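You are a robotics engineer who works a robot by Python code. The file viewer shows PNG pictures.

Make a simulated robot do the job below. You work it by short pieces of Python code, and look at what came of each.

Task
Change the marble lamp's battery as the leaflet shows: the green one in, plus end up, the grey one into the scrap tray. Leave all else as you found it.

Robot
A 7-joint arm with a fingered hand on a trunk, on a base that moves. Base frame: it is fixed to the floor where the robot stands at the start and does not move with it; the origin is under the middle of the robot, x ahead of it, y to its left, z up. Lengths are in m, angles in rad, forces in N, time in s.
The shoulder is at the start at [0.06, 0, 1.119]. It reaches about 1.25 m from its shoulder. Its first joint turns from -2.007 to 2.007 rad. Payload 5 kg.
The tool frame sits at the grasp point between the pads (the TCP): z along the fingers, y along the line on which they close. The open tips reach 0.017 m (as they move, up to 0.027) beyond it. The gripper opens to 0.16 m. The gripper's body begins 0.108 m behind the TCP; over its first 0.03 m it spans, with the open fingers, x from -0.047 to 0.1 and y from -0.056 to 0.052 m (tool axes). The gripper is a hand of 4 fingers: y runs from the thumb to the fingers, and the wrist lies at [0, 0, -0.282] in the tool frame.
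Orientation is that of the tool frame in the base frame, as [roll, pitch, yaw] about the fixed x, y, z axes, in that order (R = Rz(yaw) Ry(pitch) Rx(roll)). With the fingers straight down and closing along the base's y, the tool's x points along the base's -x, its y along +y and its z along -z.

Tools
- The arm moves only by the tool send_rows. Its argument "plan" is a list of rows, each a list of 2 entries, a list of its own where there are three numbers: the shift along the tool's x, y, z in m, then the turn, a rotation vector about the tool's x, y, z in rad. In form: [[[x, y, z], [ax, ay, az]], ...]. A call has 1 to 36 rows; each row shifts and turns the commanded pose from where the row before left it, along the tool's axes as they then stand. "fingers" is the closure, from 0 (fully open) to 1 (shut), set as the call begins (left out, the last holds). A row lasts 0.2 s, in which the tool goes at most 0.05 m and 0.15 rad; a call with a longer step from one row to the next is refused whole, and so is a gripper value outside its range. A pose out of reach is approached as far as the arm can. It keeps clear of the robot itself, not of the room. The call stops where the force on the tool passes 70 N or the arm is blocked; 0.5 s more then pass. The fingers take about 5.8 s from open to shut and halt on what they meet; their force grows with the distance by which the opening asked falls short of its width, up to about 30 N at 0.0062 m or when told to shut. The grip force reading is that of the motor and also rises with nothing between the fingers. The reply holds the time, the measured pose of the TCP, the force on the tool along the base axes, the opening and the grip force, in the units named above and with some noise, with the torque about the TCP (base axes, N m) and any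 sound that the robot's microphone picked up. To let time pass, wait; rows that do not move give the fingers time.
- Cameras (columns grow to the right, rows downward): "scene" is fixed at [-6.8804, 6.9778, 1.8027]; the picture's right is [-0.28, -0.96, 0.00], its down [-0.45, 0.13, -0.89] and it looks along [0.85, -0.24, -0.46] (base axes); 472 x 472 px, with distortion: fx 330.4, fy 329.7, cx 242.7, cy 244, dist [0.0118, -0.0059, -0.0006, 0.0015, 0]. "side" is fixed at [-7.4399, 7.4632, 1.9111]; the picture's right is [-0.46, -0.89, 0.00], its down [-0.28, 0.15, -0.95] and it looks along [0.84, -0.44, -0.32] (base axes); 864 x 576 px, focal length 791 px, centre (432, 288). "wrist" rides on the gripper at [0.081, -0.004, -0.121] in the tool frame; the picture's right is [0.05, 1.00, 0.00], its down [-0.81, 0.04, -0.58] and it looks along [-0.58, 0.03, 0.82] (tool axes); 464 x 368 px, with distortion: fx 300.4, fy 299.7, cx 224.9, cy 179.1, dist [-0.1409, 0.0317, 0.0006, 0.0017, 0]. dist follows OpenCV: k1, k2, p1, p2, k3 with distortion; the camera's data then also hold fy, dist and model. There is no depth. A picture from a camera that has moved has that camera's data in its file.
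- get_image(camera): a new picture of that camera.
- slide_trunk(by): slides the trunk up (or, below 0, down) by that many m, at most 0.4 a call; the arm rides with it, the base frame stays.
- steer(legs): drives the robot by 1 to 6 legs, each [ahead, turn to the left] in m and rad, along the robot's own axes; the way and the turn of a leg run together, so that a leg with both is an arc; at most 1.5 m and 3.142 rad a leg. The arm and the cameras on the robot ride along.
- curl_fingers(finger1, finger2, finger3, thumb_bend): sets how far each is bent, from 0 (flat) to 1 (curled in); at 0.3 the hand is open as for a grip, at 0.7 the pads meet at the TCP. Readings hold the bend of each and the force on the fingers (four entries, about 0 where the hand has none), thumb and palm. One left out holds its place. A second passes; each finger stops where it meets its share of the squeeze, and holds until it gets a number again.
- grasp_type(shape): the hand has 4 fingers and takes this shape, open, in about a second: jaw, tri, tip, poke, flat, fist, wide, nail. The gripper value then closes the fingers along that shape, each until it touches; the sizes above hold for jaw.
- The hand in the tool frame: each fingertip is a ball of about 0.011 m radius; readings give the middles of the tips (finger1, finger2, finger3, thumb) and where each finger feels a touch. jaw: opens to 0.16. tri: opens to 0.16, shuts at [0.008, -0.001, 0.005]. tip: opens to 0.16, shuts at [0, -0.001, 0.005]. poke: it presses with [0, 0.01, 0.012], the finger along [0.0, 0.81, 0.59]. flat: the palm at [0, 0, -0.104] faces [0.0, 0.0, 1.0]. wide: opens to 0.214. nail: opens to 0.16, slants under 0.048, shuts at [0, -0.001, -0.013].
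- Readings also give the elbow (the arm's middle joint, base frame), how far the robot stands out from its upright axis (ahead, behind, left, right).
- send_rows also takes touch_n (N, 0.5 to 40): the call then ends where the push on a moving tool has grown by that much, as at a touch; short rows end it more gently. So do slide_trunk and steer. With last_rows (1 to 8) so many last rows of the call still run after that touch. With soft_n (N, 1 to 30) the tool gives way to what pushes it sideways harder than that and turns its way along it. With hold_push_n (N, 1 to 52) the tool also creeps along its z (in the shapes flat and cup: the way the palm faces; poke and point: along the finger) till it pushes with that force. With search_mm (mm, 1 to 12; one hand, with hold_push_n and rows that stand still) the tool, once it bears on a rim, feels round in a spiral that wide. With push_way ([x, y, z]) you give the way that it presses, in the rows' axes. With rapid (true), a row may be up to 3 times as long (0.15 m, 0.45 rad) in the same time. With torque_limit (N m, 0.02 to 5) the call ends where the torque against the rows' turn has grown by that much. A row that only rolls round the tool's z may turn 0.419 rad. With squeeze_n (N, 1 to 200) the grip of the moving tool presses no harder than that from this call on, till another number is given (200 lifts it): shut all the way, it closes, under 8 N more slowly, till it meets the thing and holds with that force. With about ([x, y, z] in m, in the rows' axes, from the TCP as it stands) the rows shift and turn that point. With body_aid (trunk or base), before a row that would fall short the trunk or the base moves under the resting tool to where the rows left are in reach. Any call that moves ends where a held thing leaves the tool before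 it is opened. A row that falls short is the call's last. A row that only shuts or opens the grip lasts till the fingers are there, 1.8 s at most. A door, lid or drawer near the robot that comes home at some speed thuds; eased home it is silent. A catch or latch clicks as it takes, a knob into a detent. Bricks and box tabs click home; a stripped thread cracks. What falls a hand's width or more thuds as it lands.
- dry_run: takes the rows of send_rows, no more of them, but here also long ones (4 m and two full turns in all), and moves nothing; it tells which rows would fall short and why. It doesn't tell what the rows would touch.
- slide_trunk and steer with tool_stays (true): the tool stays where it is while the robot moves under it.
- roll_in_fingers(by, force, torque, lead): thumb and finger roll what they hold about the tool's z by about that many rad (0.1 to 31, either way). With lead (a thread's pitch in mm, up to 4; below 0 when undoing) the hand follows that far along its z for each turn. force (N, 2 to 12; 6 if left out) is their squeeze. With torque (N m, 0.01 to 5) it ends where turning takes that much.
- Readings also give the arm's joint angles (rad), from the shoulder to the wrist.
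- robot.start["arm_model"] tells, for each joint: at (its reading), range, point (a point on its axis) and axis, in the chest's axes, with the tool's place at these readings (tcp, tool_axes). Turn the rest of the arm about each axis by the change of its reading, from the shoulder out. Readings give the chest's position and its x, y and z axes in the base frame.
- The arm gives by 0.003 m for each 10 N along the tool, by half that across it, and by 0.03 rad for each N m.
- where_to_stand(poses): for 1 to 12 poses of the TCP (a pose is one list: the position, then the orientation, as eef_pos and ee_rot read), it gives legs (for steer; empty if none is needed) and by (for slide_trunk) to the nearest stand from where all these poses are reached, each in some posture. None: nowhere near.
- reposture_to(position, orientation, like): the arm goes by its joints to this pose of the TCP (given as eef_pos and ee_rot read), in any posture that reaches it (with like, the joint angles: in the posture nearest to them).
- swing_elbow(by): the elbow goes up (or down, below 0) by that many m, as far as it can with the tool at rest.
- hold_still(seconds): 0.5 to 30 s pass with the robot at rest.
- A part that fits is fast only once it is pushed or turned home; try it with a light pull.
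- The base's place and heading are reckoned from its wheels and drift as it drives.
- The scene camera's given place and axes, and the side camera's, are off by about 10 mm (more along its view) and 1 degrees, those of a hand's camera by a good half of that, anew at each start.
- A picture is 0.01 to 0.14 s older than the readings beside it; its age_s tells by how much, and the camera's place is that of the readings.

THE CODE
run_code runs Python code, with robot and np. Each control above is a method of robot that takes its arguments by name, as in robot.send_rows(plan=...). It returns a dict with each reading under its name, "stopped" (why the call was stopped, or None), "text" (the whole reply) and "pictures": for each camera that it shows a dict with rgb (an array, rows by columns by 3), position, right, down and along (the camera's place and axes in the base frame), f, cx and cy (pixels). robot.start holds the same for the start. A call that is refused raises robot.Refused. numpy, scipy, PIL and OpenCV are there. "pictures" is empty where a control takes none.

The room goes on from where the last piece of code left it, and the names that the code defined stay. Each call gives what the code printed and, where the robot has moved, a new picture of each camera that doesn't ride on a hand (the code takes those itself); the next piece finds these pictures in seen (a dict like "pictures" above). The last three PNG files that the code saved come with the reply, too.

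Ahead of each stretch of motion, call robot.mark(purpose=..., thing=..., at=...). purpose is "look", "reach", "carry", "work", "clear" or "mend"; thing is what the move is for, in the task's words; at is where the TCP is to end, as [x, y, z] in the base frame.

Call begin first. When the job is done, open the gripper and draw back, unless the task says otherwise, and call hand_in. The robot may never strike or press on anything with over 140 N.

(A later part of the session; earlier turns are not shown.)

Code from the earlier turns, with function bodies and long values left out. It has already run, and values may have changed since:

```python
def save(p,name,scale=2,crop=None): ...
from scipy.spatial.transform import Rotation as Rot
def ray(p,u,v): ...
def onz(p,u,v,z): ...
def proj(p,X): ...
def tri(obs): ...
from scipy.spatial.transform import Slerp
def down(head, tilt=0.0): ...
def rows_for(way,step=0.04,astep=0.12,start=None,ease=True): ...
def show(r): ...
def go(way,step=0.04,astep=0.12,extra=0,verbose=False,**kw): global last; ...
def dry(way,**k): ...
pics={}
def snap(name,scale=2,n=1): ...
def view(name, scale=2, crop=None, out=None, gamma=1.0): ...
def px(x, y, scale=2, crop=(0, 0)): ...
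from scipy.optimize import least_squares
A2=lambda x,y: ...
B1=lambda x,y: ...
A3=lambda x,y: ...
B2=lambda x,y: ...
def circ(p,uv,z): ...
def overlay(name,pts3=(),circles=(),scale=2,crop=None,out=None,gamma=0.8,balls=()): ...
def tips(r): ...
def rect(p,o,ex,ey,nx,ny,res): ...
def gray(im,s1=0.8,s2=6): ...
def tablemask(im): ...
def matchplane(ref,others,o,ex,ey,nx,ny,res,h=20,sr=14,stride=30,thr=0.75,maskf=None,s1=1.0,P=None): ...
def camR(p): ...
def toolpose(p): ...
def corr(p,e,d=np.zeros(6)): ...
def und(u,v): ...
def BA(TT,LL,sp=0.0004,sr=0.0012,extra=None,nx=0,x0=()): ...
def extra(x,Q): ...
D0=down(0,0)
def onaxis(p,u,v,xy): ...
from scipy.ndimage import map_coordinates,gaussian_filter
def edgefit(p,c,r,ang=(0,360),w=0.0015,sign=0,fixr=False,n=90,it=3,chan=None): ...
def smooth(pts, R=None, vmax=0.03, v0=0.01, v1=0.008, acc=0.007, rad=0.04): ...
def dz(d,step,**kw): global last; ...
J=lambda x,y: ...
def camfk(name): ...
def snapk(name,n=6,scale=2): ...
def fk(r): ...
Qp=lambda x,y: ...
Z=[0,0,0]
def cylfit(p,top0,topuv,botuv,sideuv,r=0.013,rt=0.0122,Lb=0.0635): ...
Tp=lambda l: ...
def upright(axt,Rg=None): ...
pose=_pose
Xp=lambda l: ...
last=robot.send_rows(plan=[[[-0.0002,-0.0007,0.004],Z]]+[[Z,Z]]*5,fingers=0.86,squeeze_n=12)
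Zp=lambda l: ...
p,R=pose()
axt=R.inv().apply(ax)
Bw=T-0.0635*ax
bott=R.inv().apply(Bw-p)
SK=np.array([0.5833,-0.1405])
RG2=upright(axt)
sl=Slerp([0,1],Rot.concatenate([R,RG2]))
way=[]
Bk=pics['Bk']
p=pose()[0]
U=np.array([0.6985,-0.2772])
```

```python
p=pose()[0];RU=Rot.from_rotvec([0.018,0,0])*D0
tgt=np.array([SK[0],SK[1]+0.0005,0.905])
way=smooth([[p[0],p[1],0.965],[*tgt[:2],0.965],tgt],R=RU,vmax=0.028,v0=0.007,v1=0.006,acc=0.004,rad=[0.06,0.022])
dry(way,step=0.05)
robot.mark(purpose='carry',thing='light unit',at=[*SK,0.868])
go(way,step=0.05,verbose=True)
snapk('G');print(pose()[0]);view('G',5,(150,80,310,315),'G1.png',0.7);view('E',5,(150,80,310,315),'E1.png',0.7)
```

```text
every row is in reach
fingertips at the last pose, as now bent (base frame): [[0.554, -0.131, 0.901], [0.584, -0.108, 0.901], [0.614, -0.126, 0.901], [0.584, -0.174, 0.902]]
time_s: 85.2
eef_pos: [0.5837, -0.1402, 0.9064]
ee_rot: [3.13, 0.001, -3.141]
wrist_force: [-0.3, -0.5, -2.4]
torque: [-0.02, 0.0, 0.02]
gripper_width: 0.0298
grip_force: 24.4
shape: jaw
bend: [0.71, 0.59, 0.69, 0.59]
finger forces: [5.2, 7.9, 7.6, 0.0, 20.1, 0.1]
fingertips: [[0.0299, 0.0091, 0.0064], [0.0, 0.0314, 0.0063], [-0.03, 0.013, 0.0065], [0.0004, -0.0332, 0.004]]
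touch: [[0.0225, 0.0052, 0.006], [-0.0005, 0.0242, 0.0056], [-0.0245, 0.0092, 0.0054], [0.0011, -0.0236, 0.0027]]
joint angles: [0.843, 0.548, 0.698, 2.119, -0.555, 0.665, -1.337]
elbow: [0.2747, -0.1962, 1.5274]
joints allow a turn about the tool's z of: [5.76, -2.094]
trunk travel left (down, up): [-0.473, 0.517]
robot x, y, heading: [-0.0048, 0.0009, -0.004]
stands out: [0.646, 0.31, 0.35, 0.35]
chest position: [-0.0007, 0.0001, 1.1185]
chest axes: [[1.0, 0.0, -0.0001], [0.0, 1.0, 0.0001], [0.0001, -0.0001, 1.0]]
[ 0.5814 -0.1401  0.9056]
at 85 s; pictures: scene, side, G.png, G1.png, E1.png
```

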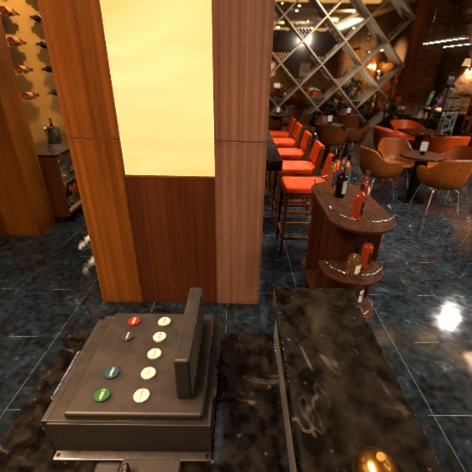

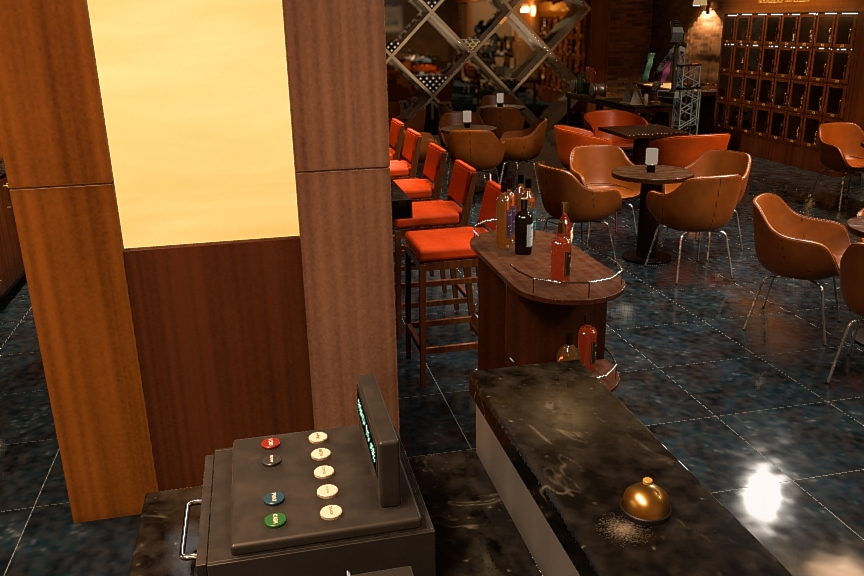

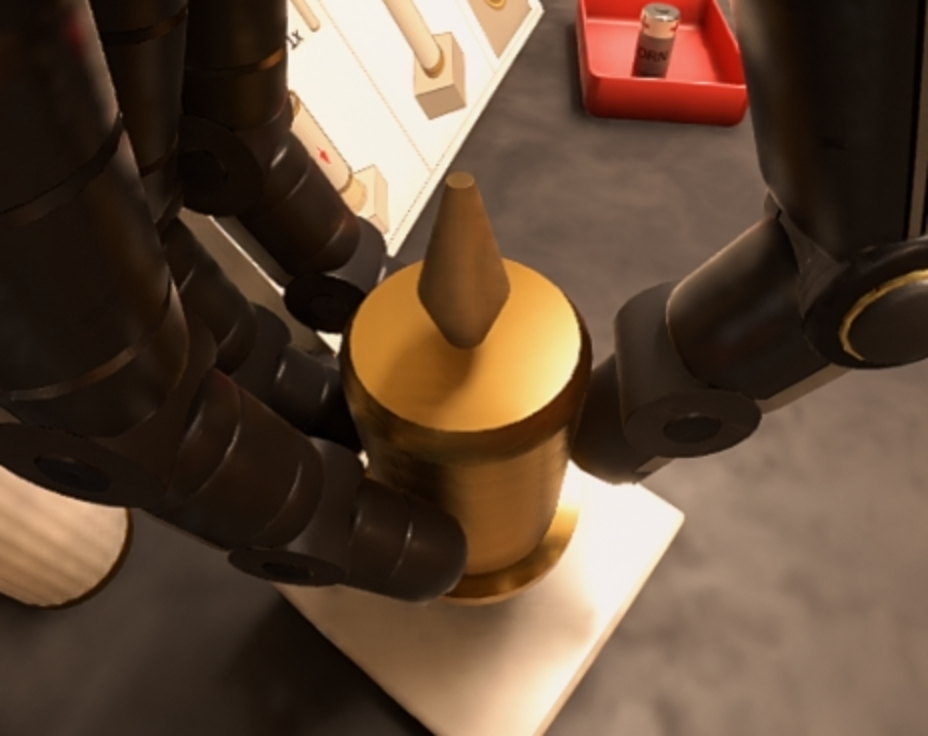

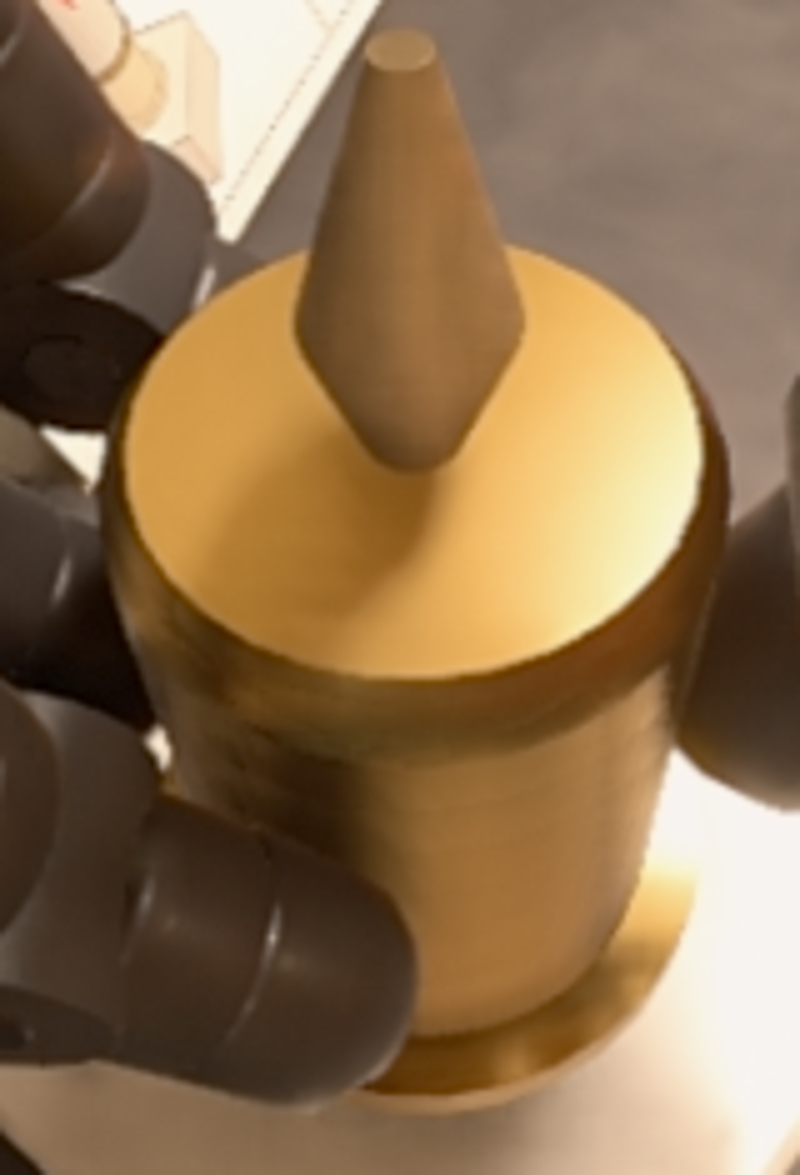

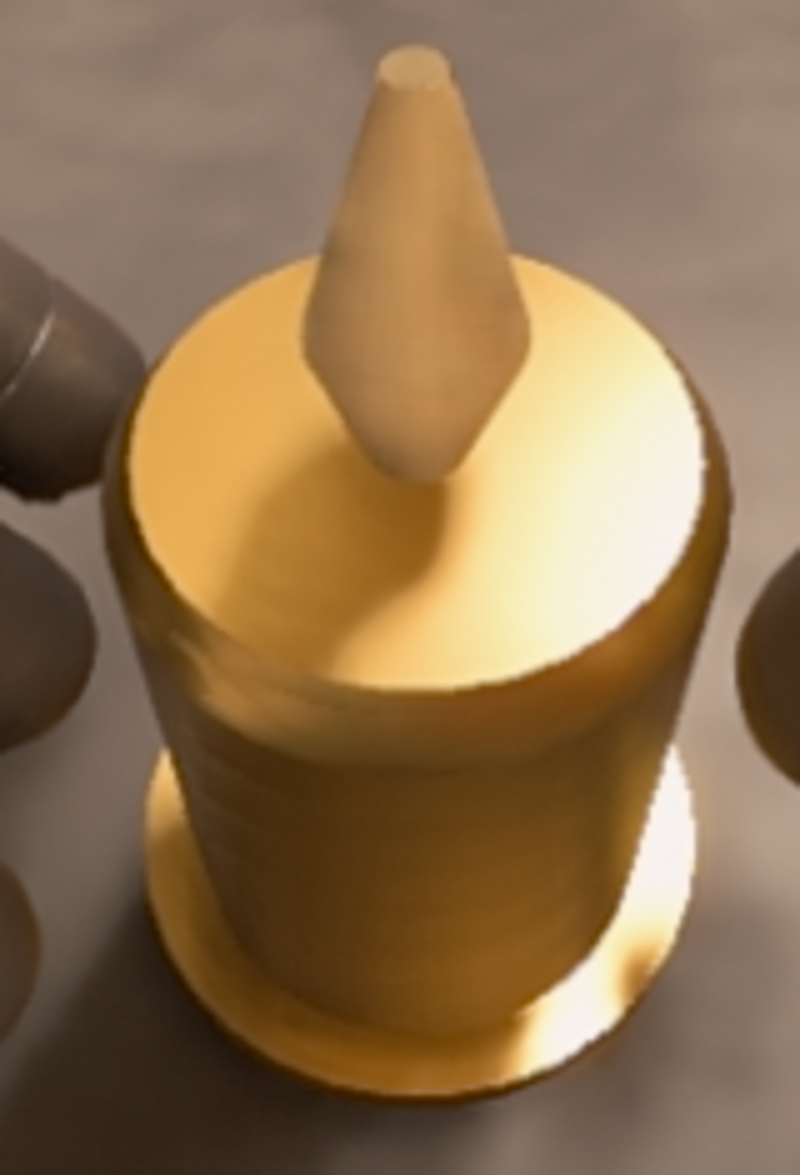

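```python
Up=lambda l:[px(x,y,5,(150,80)) for x,y in l]
Ek,Gk=pics['Ek'],pics['Gk']
cE=circ(Ek,Up([(145,850),(180,970),(280,1062),(420,1095),(550,1065),(650,977),(696,850)]),0.785);print('E flange',cE)
print([edgefit(Ek,[*U,z],0.0215,w=0.002) for z in (0.853,0.854)]);tipE=onaxis(Ek,*Up([(413,67)])[0],cE[0][:2]);print(tipE)
p,R=pose();zb_=p[2]-0.0483+0.0005
print([edgefit(Gk,[*p[:2],zb_+z],0.0215,w=0.002,sign=-1) for z in (0.073,0.074)])
fG=Up([(365,1090),(430,1094),(500,1085),(570,1057),(630,1013),(672,955),(696,890)])
Pf=np.array([onz(Gk,u,v,zb_+0.005)[:2] for u,v in fG]);cG=least_squares(lambda c_:np.linalg.norm(Pf-c_,axis=1)-cE[0][2],p[:2]).x
tipG=onz(Gk,*Up([(400,51)])[0],zb_+tipE[2]-0.78);print('foot',cG,'tip',tipG,'lean',(tipG[:2]-cG)/0.1)
def basefit(p,c0=(0.584,-0.1405),th0=None,zt=0.818,half=None):
    # square top of the marble base, from its edges
    g=np.asarray(p['rgb'],float).mean(2);th=th0 if th0 is not None else np.arctan2(-0.129+0.2167,0.6616-0.5975);x=np.array([*c0,th,0.0545])
    for it in range(3):
        E=[];K=[]
        for k in range(4):
            a_=x[2]+k*np.pi/2;n=np.array([np.cos(a_),np.sin(a_)]);t=np.array([-n[1],n[0]])
            for s_ in np.linspace(-0.048,0.048,33):
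                ss=np.linspace(-0.003,0.003,49);P=x[:2]+s_*t+(x[3]+ss)[:,None]*n;uv=proj(p,np.c_[P,np.full(49,zt)])
                if uv.min()<2 or uv[:,1].max()>365 or uv[:,0].max()>461: continue
                col=[map_coordinates(np.asarray(p['rgb'],float)[...,c_],[uv[:4,1],uv[:4,0]],order=1).mean() for c_ in range(3)]
                v=map_coordinates(g,[uv[:,1],uv[:,0]],order=1);d=-np.gradient(gaussian_filter(v,2));i=d.argmax()
                if 3<i<45 and v[:4].mean()-v[-4:].mean()>30 and col[2]/col[0]>0.55 and col[0]>130: E.append(P[i]);K.append(k)
        E=np.array(E);K=np.array(K)
        f=lambda y:np.r_[np.sum((E-y[:2])*np.c_[np.cos(y[2]+K*np.pi/2),np.sin(y[2]+K*np.pi/2)],1)-y[3],[(y[3]-half)]*200 if half else []]
        s=least_squares(f,x,loss='soft_l1',f_scale=0.0002,x_scale=[.001,.001,.01,.001]);x=s.x
    return x,np.bincount(K,minlength=4),round(float(np.median(np.abs(s.fun))),5)
for n in 'jkqrtACG': print(n,basefit(pics[n+'k']))
```

```text
E flange (array([ 0.698 , -0.2773,  0.0312]), np.float64(0.0001067419495548243))
[(array([ 0.6981, -0.2773,  0.853 ]), 0.02165, 1e-05, 73), (array([ 0.6972, -0.2773,  0.854 ]), 0.02141, 2e-05, 73)]
[ 0.698  -0.2772  0.8874]
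[(array([ 0.5825, -0.14  ,  0.9308]), 0.02171, 9e-05, 78), (array([ 0.5817, -0.1401,  0.9318]), 0.02146, 0.0001, 78)]
foot [ 0.5817 -0.1402] tip [ 0.5827 -0.14    0.9652] lean [0.0099 0.0012]
j (array([ 0.5827, -0.1389,  0.9516,  0.0549]), array([27, 11, 26, 31]), 0.00012)
k (array([ 0.5828, -0.1403,  0.9606,  0.0531]), array([ 6,  0, 26,  6]), 0.00048)
q (array([ 0.5836, -0.1407,  0.9497,  0.0548]), array([33, 23, 26, 33]), 0.00012)
r (array([ 0.5843, -0.1408,  0.9474,  0.055 ]), array([15,  7, 28, 20]), 0.00013)
t (array([ 0.5846, -0.1403,  0.9522,  0.0547]), array([ 8,  9, 26, 13]), 9e-05)
A (array([ 0.5819, -0.1403,  0.9504,  0.0545]), array([ 5,  4, 26, 10]), 3e-05)
C (array([ 0.5822, -0.1403,  0.9494,  0.0546]), array([16,  6, 27, 20]), 0.00012)
G (array([ 0.5816, -0.1404,  0.9485,  0.0547]), array([ 1,  2, 27,  7]), 0.0)
at 85 s; pictures: none, as the robot has not moved
```

```python
ax=np.array([0.0099,0.0012,1]);ax/=np.linalg.norm(ax);axt=R.inv().apply(ax);bott=R.inv().apply(np.array([*cG,zb_])-p)
R2=upright(axt,R);sl=Slerp([0,1],Rot.concatenate([R,R2]));way=[]
for i,z in enumerate(np.linspace(zb_,0.817,12)[1:]):
    Ri=sl(min(1,(i+1)/2));way.append((np.array([0.5825,-0.1404,z])-Ri.apply(bott),Ri))
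go(way,step=0.05,touch_n=4,verbose=True)
snapk('H');print(pose()[0],basefit(pics['Hk'],half=0.0547))
```

```text
time_s: 88.1
eef_pos: [0.585, -0.141, 0.8678]
ee_rot: [3.126, 0.01, 3.14]
wrist_force: [-4.7, 1.5, -2.7]
torque: [0.0, 0.0, 0.01]
gripper_width: 0.0297
grip_force: 24.2
shape: jaw
bend: [0.71, 0.59, 0.69, 0.59]
finger forces: [6.7, 8.7, 7.7, 0.0, 19.8, 0.1]
fingertips: [[0.0299, 0.0091, 0.0064], [0.0, 0.0314, 0.0063], [-0.03, 0.013, 0.0065], [0.0004, -0.0332, 0.004]]
touch: [[0.0227, 0.0064, 0.0059], [-0.0011, 0.0238, 0.0064], [-0.023, 0.0088, 0.0065], [0.0012, -0.0235, 0.0043]]
joint angles: [0.796, 0.604, 0.635, 2.131, -0.614, 0.588, -1.292]
elbow: [0.2973, -0.2046, 1.5099]
joints allow a turn about the tool's z of: [5.76, -2.094]
trunk travel left (down, up): [-0.474, 0.516]
robot x, y, heading: [-0.0048, 0.0009, -0.004]
stands out: [0.645, 0.31, 0.35, 0.35]
chest position: [-0.0008, 0.0002, 1.1184]
chest axes: [[1.0, 0.0001, 0.0], [-0.0001, 1.0, 0.0], [0.0, 0.0, 1.0]]
heard: snap
stopped in row 11: the force on the tool changed by as much as was asked; the commanded pose now lies on the row's line, as far along as the tool got
[ 0.5821 -0.14    0.867 ] (array([ 0.5819, -0.14  ,  0.9478,  0.0547]), array([ 0,  1, 27,  3]), 0.0)
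at 88 s; pictures: scene, side, H.png
```

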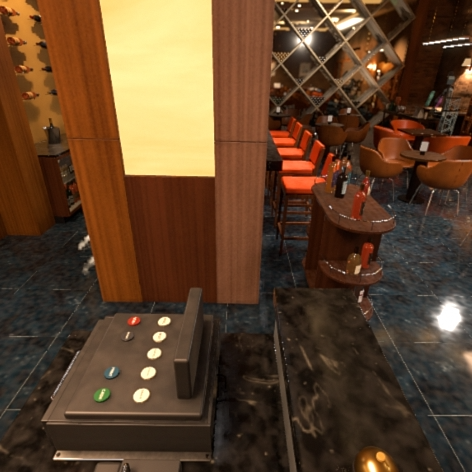

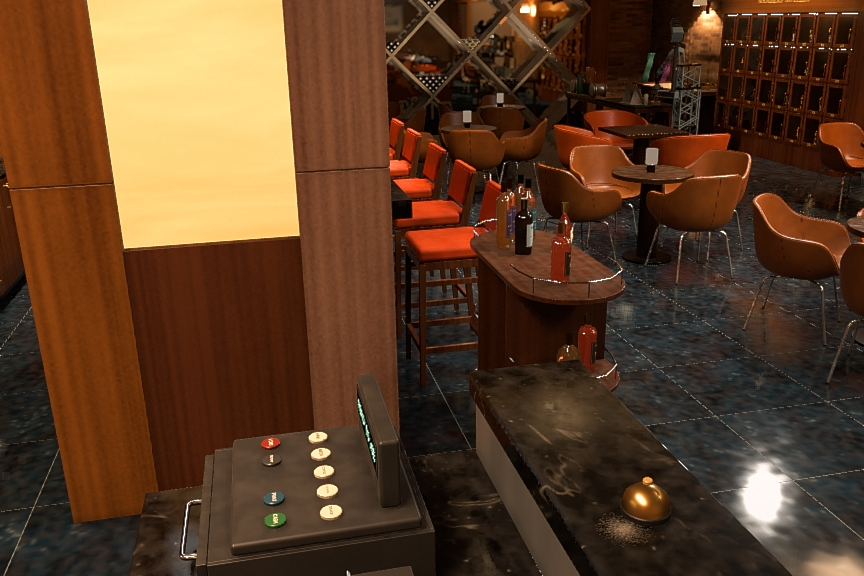

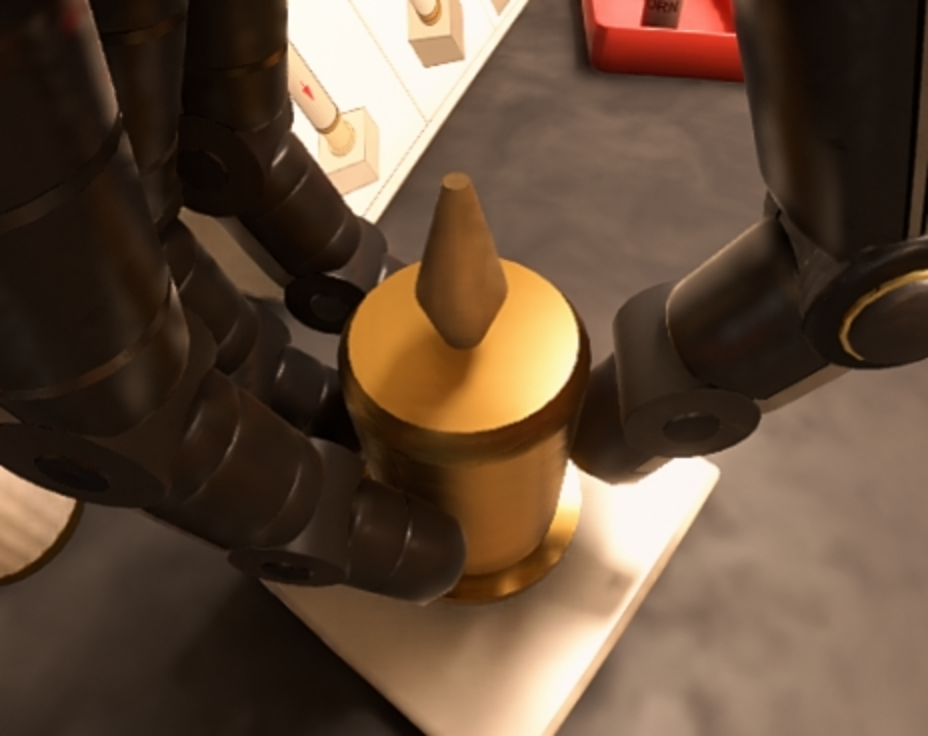

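```python
robot.mark(purpose='work',thing='light unit',at=[0.582,-0.140,0.866])
last=robot.send_rows(plan=[[[0.0002,0,0.0012],Z]]*3+[[Z,Z]]*3);print([ (k,last.get(k)) for k in ('eef_pos','mean force','heard','stopped')],pose()[0])
last=robot.send_rows(plan=[[[0,0,-0.001],Z]]*4+[[Z,Z]]*3);print([ (k,last.get(k)) for k in ('eef_pos','mean force','heard','stopped')],pose()[0]);print(last['text'][-200:])
snapk('I');
```

```text
[('eef_pos', [0.585, -0.141, 0.8674]), ('mean force', [-4.16, 0.97, 5.94]), ('heard', None), ('stopped', None)] [ 0.5834 -0.1398  0.8667]
[('eef_pos', [0.5849, -0.141, 0.8679]), ('mean force', [-1.5, 0.29, -4.84]), ('heard', None), ('stopped', None)] [ 0.5829 -0.14    0.8668]
t x, y, heading: [-0.0048, 0.0009, -0.004]
stands out: [0.645, 0.31, 0.35, 0.35]
chest position: [-0.0005, 0.0001, 1.1184]
chest axes: [[1.0, 0.0, -0.0002], [0.0, 1.0, 0.0001], [0.0002, -0.0001, 1.0]]
at 91 s; pictures: scene, side, I.png
```

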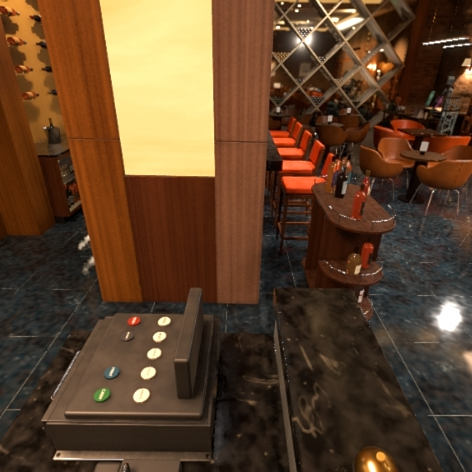

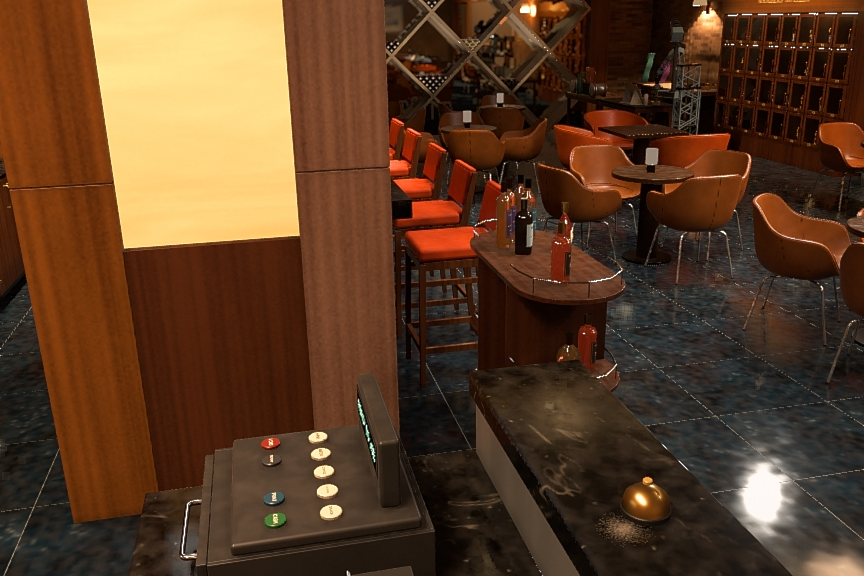

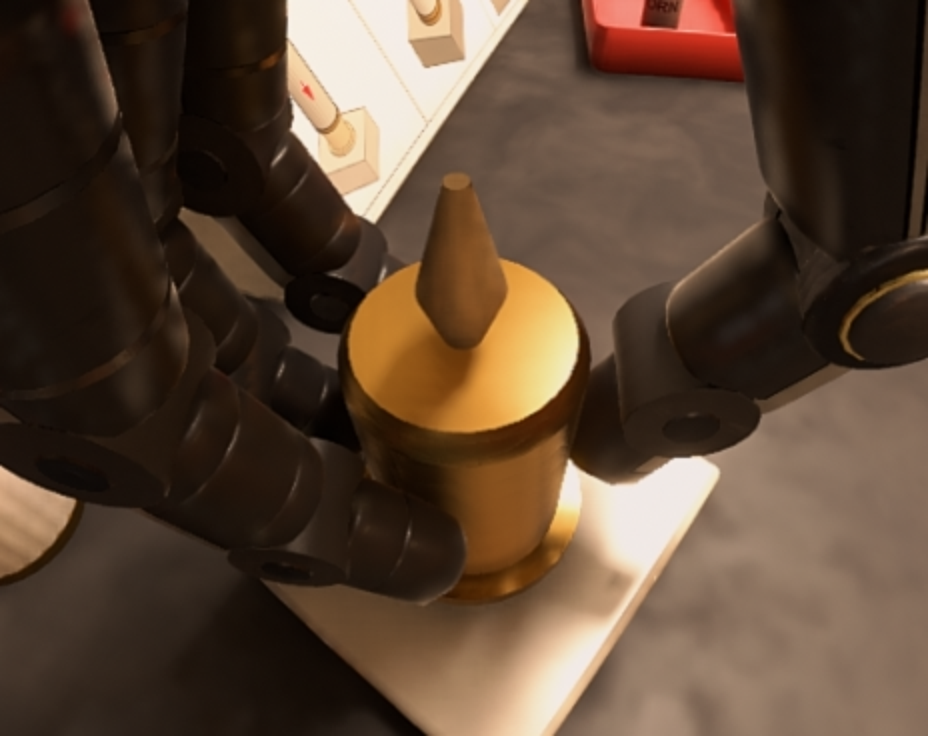

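```python
robot.mark(purpose='clear',thing='light unit',at=[0.583,-0.140,0.97])
last=robot.send_rows(plan=[[[0.0003,0,0.0014],Z]]+[[Z,Z]]*3,fingers=1.0,squeeze_n=4);print(last['text'])
```

```text
time_s: 92.2
eef_pos: [0.5849, -0.1409, 0.8679]
ee_rot: [3.126, 0.01, 3.141]
wrist_force: [-0.8, 0.7, 0.7]
mean force: [-1.14, 0.63, 0.17]
torque: [-0.05, 0.06, 0.03]
gripper_width: 0.0312
grip_force: 4.2
shape: jaw
bend: [0.7, 0.59, 0.68, 0.59]
finger forces: [3.4, 2.6, 4.5, 0.0, 3.9, 0.0]
fingertips: [[0.0293, 0.0102, 0.0058], [-0.0001, 0.0329, 0.005], [-0.0303, 0.0132, 0.0057], [-0.0004, -0.0339, 0.0036]]
touch: [[0.0215, 0.0049, 0.0062], [-0.0003, 0.0241, 0.0065], [-0.0228, 0.0092, 0.0056], [0.001, -0.0235, 0.0041]]
joint angles: [0.794, 0.602, 0.634, 2.131, -0.616, 0.586, -1.292]
elbow: [0.2964, -0.2047, 1.5122]
joints allow a turn about the tool's z of: [5.934, -2.094]
trunk travel left (down, up): [-0.474, 0.516]
robot x, y, heading: [-0.0048, 0.0009, -0.004]
stands out: [0.645, 0.31, 0.35, 0.35]
chest position: [-0.0007, 0.0002, 1.1185]
chest axes: [[1.0, 0.0, 0.0], [0.0, 1.0, 0.0], [0.0, 0.0, 1.0]]
at 92 s; pictures: scene, side
```

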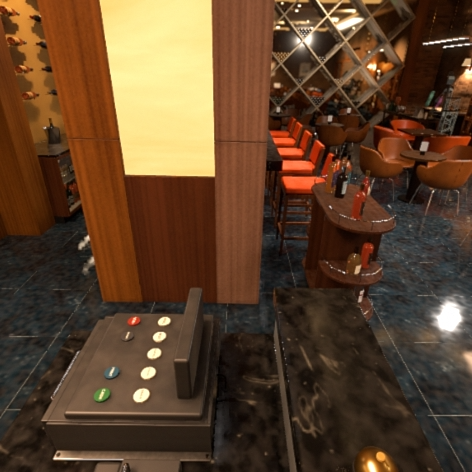

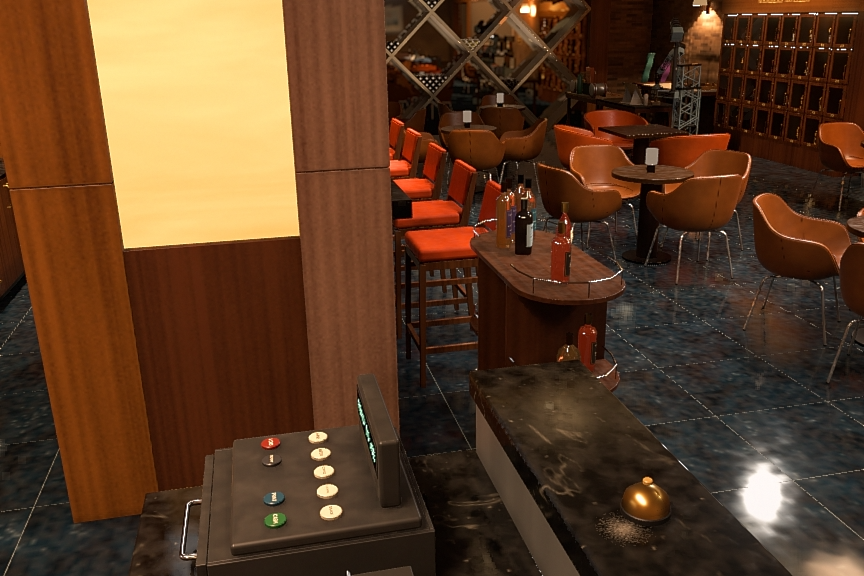

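```python
go([],extra=1,fingers=0.48,squeeze_n=12,verbose=True)
snapk('J');print(pose()[0],basefit(pics['Jk'],half=0.0547))
for n in 'kJ':
    print(n,edgefit(pics[n+'k'],[0.583,-0.1403,0.893],0.0216,w=0.002),edgefit(pics[n+'k'],[0.583,-0.1403,0.825],0.031,ang=(90,270)))
```

```text
time_s: 94.6
eef_pos: [0.585, -0.141, 0.8677]
ee_rot: [3.125, 0.012, 3.14]
wrist_force: [0.0, 1.1, 0.1]
mean force: [-0.22, 0.15, 0.27]
torque: [0.01, -0.01, 0.0]
gripper_width: 0.0836
grip_force: 0.0
shape: jaw
bend: [0.5, 0.49, 0.49, 0.49]
finger forces: [0.0, 0.1, 0.0, 0.1, 0.0, 0.0]
fingertips: [[0.03, 0.0507, 0.0066], [0.0003, 0.0526, 0.0069], [-0.031, 0.0516, 0.0053], [-0.0003, -0.0553, 0.0037]]
joint angles: [0.796, 0.604, 0.635, 2.131, -0.614, 0.585, -1.293]
elbow: [0.2976, -0.2053, 1.5099]
joints allow a turn about the tool's z of: [5.934, -2.094]
trunk travel left (down, up): [-0.474, 0.516]
robot x, y, heading: [-0.0048, 0.0009, -0.004]
stands out: [0.645, 0.31, 0.35, 0.35]
chest position: [-0.0007, 0.0001, 1.1184]
chest axes: [[1.0, 0.0, -0.0001], [0.0, 1.0, 0.0], [0.0001, 0.0, 1.0]]
[ 0.583  -0.14    0.8669] (array([ 0.5823, -0.1397,  0.9532,  0.0547]), array([14,  4, 21, 10]), 2e-05)
k (array([ 0.5821, -0.1396,  0.893 ]), 0.02176, 0.0, 78) (array([ 0.5815, -0.1397,  0.825 ]), 0.03111, 9e-05, 84)
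J (array([ 0.583 , -0.1398,  0.893 ]), 0.02159, 2e-05, 79) (array([ 0.5821, -0.1397,  0.825 ]), 0.03091, 0.00032, 86)
at 95 s; pictures: scene, side, J.png
```

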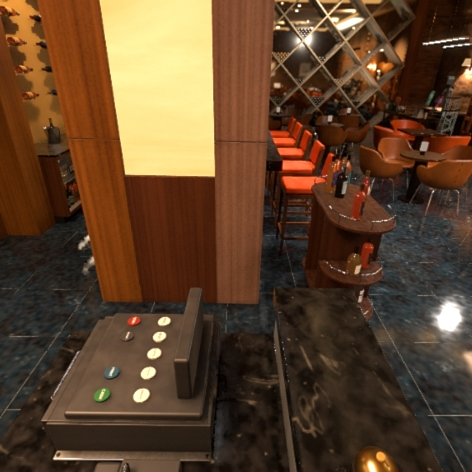

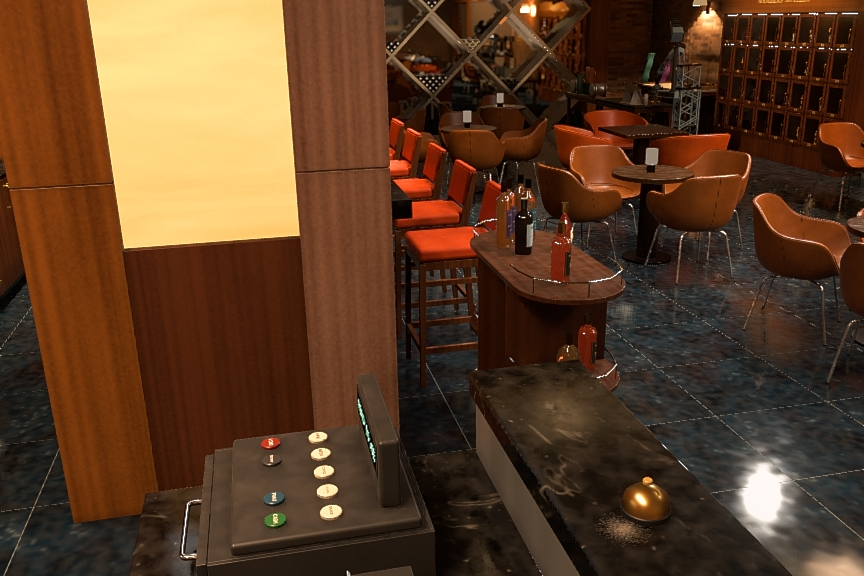

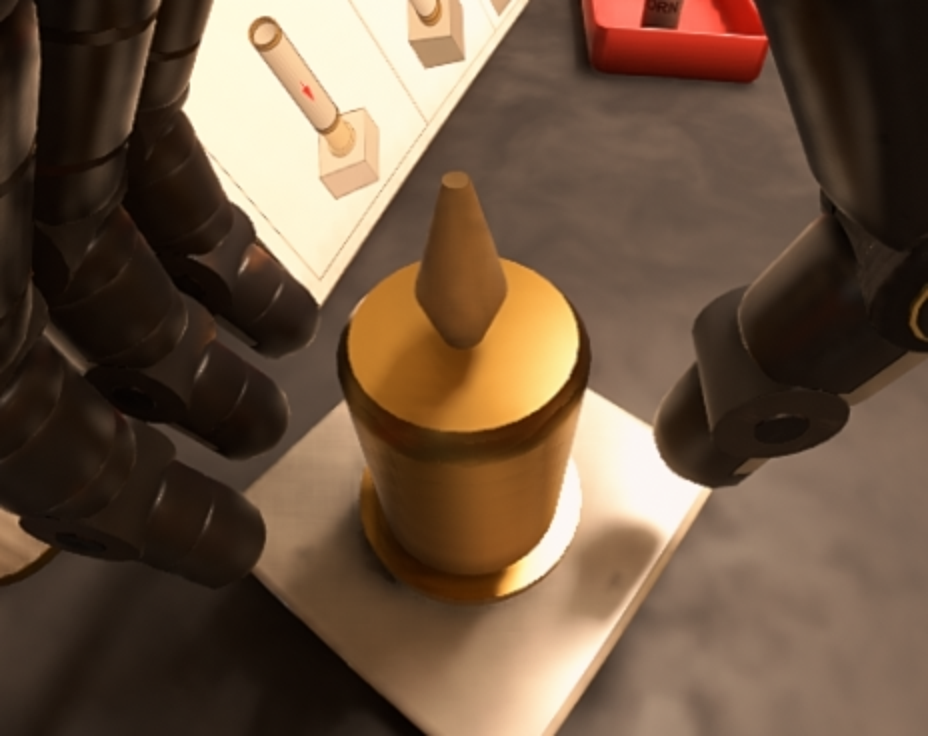

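```python
for z in (0.928,0.930): print(edgefit(pics['ik'],[0.584,0.035,z],0.0295,w=0.002))
S=np.array([0.5835,0.0355]);p=pose()[0]
robot.mark(purpose='reach',thing='lamp shade',at=[*S,0.888])
go(smooth([[p[0],p[1],0.985],[*S,0.985],[*S,0.92]],rad=0.028,vmax=0.03,acc=0.005),step=0.05)
snapk('K');print(pose()[0])
for z in (0.928,0.930): print(edgefit(pics['Kk'],[*S,z],0.0295,w=0.002))
```

```text
(array([0.5856, 0.0362, 0.928 ]), 0.03005, 9e-05, 81)
(array([0.5839, 0.036 , 0.93  ]), 0.02928, 9e-05, 82)
{'stopped': None, 'time_s': 98.0, 'eef_pos': [0.5849, 0.0374, 0.9194], 'ee_rot': [3.142, 0.004, 3.139], 'wrist_force': [0.7, -0.4, -0.6], 'torque': [0.0, 0.03, 0.01], 'gripper_width': 0.0834, 'grip_force': 0.0, 'finger forces': [0.1, 0.1, 0.0, 0.1, 0.0, 0.0], 'joint angles': [0.534, 0.504, 0.723, 2.155, -0.545, 0.663, -1.0]}
[0.5848 0.0384 0.9202]
(array([0.5851, 0.0372, 0.928 ]), 0.02982, 7e-05, 88)
(array([0.5837, 0.0372, 0.93  ]), 0.02926, 9e-05, 88)
at 98 s; pictures: scene, side, K.png
```

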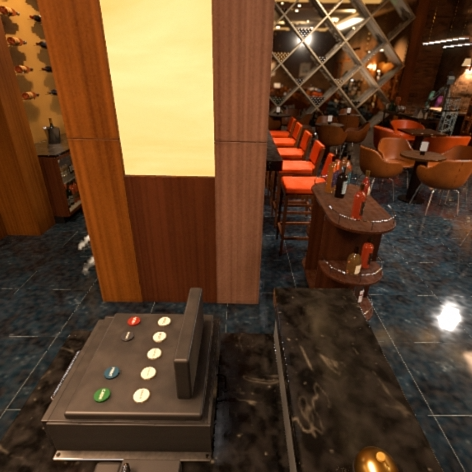

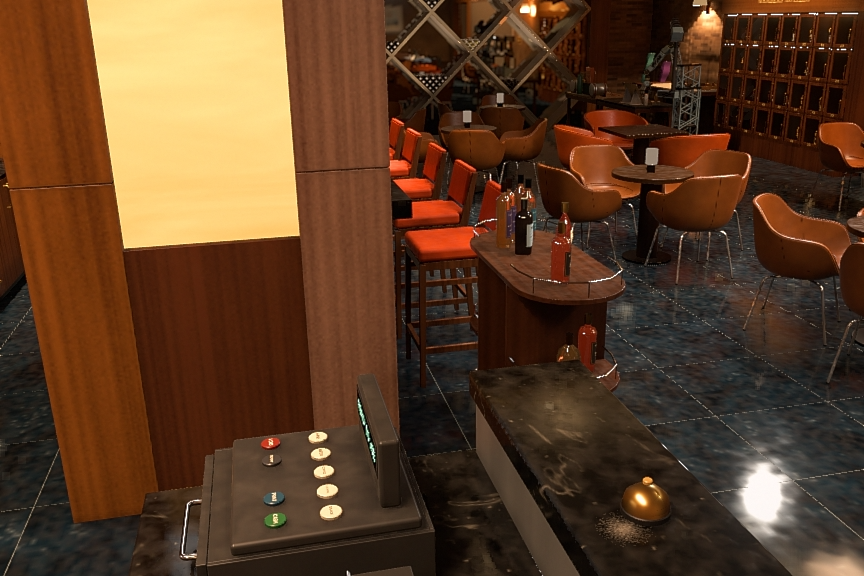

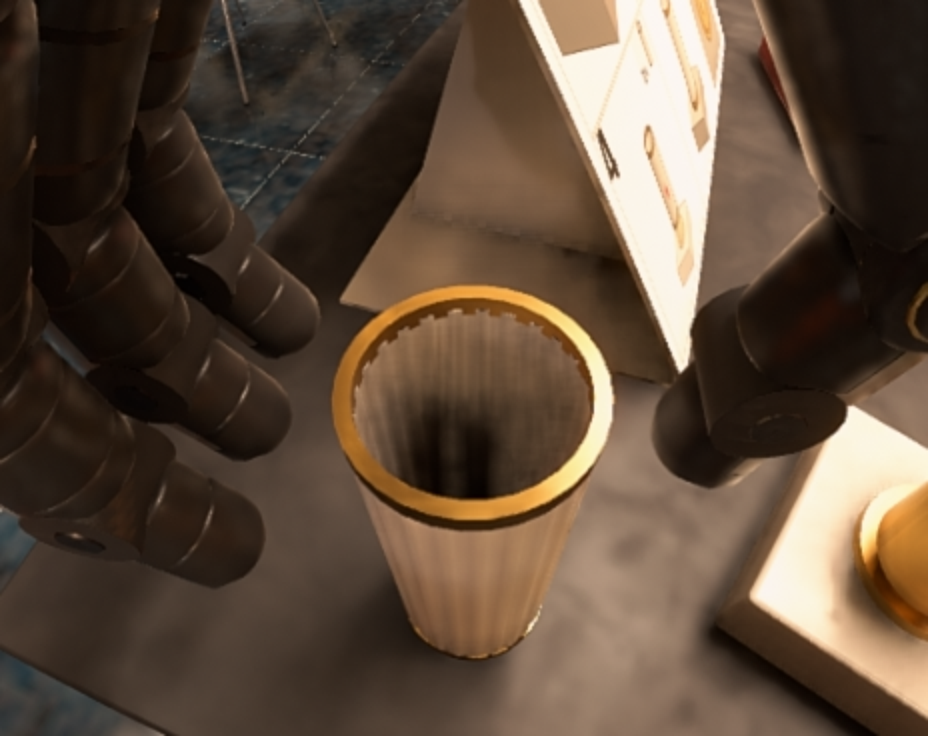

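```python
S=np.array([0.5838,0.0374])
go(smooth([[*S,0.905],[*S,0.888]],R=pose()[1],vmax=0.01,v0=0.006,v1=0.005,acc=0.003),step=0.05,fingers=0.56)
snapk('L');print(pose()[0],edgefit(pics['Lk'],[*S,0.93],0.0293,w=0.002))
go([],extra=1,fingers=1.0,squeeze_n=13)
if last['grip_force']<10: go([],extra=6,fingers=1.0,squeeze_n=13)
print(last['text'])
snapk('M');print(pose()[0],edgefit(pics['Mk'],[*S,0.93],0.0293,w=0.002))
view('L',5,(130,80,330,340),'L1.png',0.7);view('M',5,(130,80,330,340),'M1.png',0.7)
```

```text
{'stopped': None, 'time_s': 99.3, 'eef_pos': [0.5842, 0.0344, 0.8877], 'ee_rot': [3.142, 0.004, 3.139], 'wrist_force': [0.3, 0.7, 0.2], 'torque': [-0.02, -0.01, 0.02], 'gripper_width': 0.0697, 'grip_force': 0.1, 'finger forces': [0.1, 0.0, 0.0, 0.0, 0.0, 0.1], 'joint angles': [0.49, 0.55, 0.667, 2.168, -0.6, 0.609, -0.958]}
[0.583  0.0366 0.8882] (array([0.5813, 0.0377, 0.93  ]), 0.02893, 2e-05, 86)
{'stopped': None, 'time_s': 102.8, 'eef_pos': [0.584, 0.0342, 0.888], 'ee_rot': [3.142, 0.006, 3.139], 'wrist_force': [0.2, -0.6, 0.1], 'torque': [0.05, 0.01, 0.01], 'gripper_width': 0.0406, 'grip_force': 13.0, 'finger forces': [3.4, 2.0, 5.8, 0.0, 11.8, 0.0], 'joint angles': [0.49, 0.55, 0.667, 2.168, -0.6, 0.607, -0.958]}
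time_s: 102.8
eef_pos: [0.584, 0.0342, 0.888]
ee_rot: [3.142, 0.006, 3.139]
wrist_force: [0.2, -0.6, 0.1]
mean force: [-0.07, 0.19, 0.31]
torque: [0.05, 0.01, 0.01]
gripper_width: 0.0406
grip_force: 13.0
shape: jaw
bend: [0.65, 0.58, 0.68, 0.56]
finger forces: [3.4, 2.0, 5.8, 0.0, 11.8, 0.0]
fingertips: [[0.0298, 0.0209, 0.006], [-0.0001, 0.0339, 0.0058], [-0.0298, 0.0141, 0.007], [0.0002, -0.0413, 0.003]]
touch: [[0.0229, 0.0154, 0.0057], [0.0006, 0.025, 0.0063], [-0.0237, 0.0103, 0.0069], [-0.0006, -0.0306, 0.0042]]
joint angles: [0.49, 0.55, 0.667, 2.168, -0.6, 0.607, -0.958]
elbow: [0.3264, -0.1146, 1.5278]
joints allow a turn about the tool's z of: [5.585, -2.443]
trunk travel left (down, up): [-0.474, 0.516]
robot x, y, heading: [-0.0048, 0.0009, -0.004]
stands out: [0.652, 0.31, 0.35, 0.35]
chest position: [-0.0004, 0.001, 1.1197]
chest axes: [[1.0, 0.0, -0.0001], [0.0, 1.0, 0.0], [0.0001, 0.0, 1.0]]
[0.5833 0.0369 0.8883] (array([0.5827, 0.0376, 0.93  ]), 0.02885, 0.00063, 64)
at 103 s; pictures: scene, side, M.png, L1.png, M1.png
```

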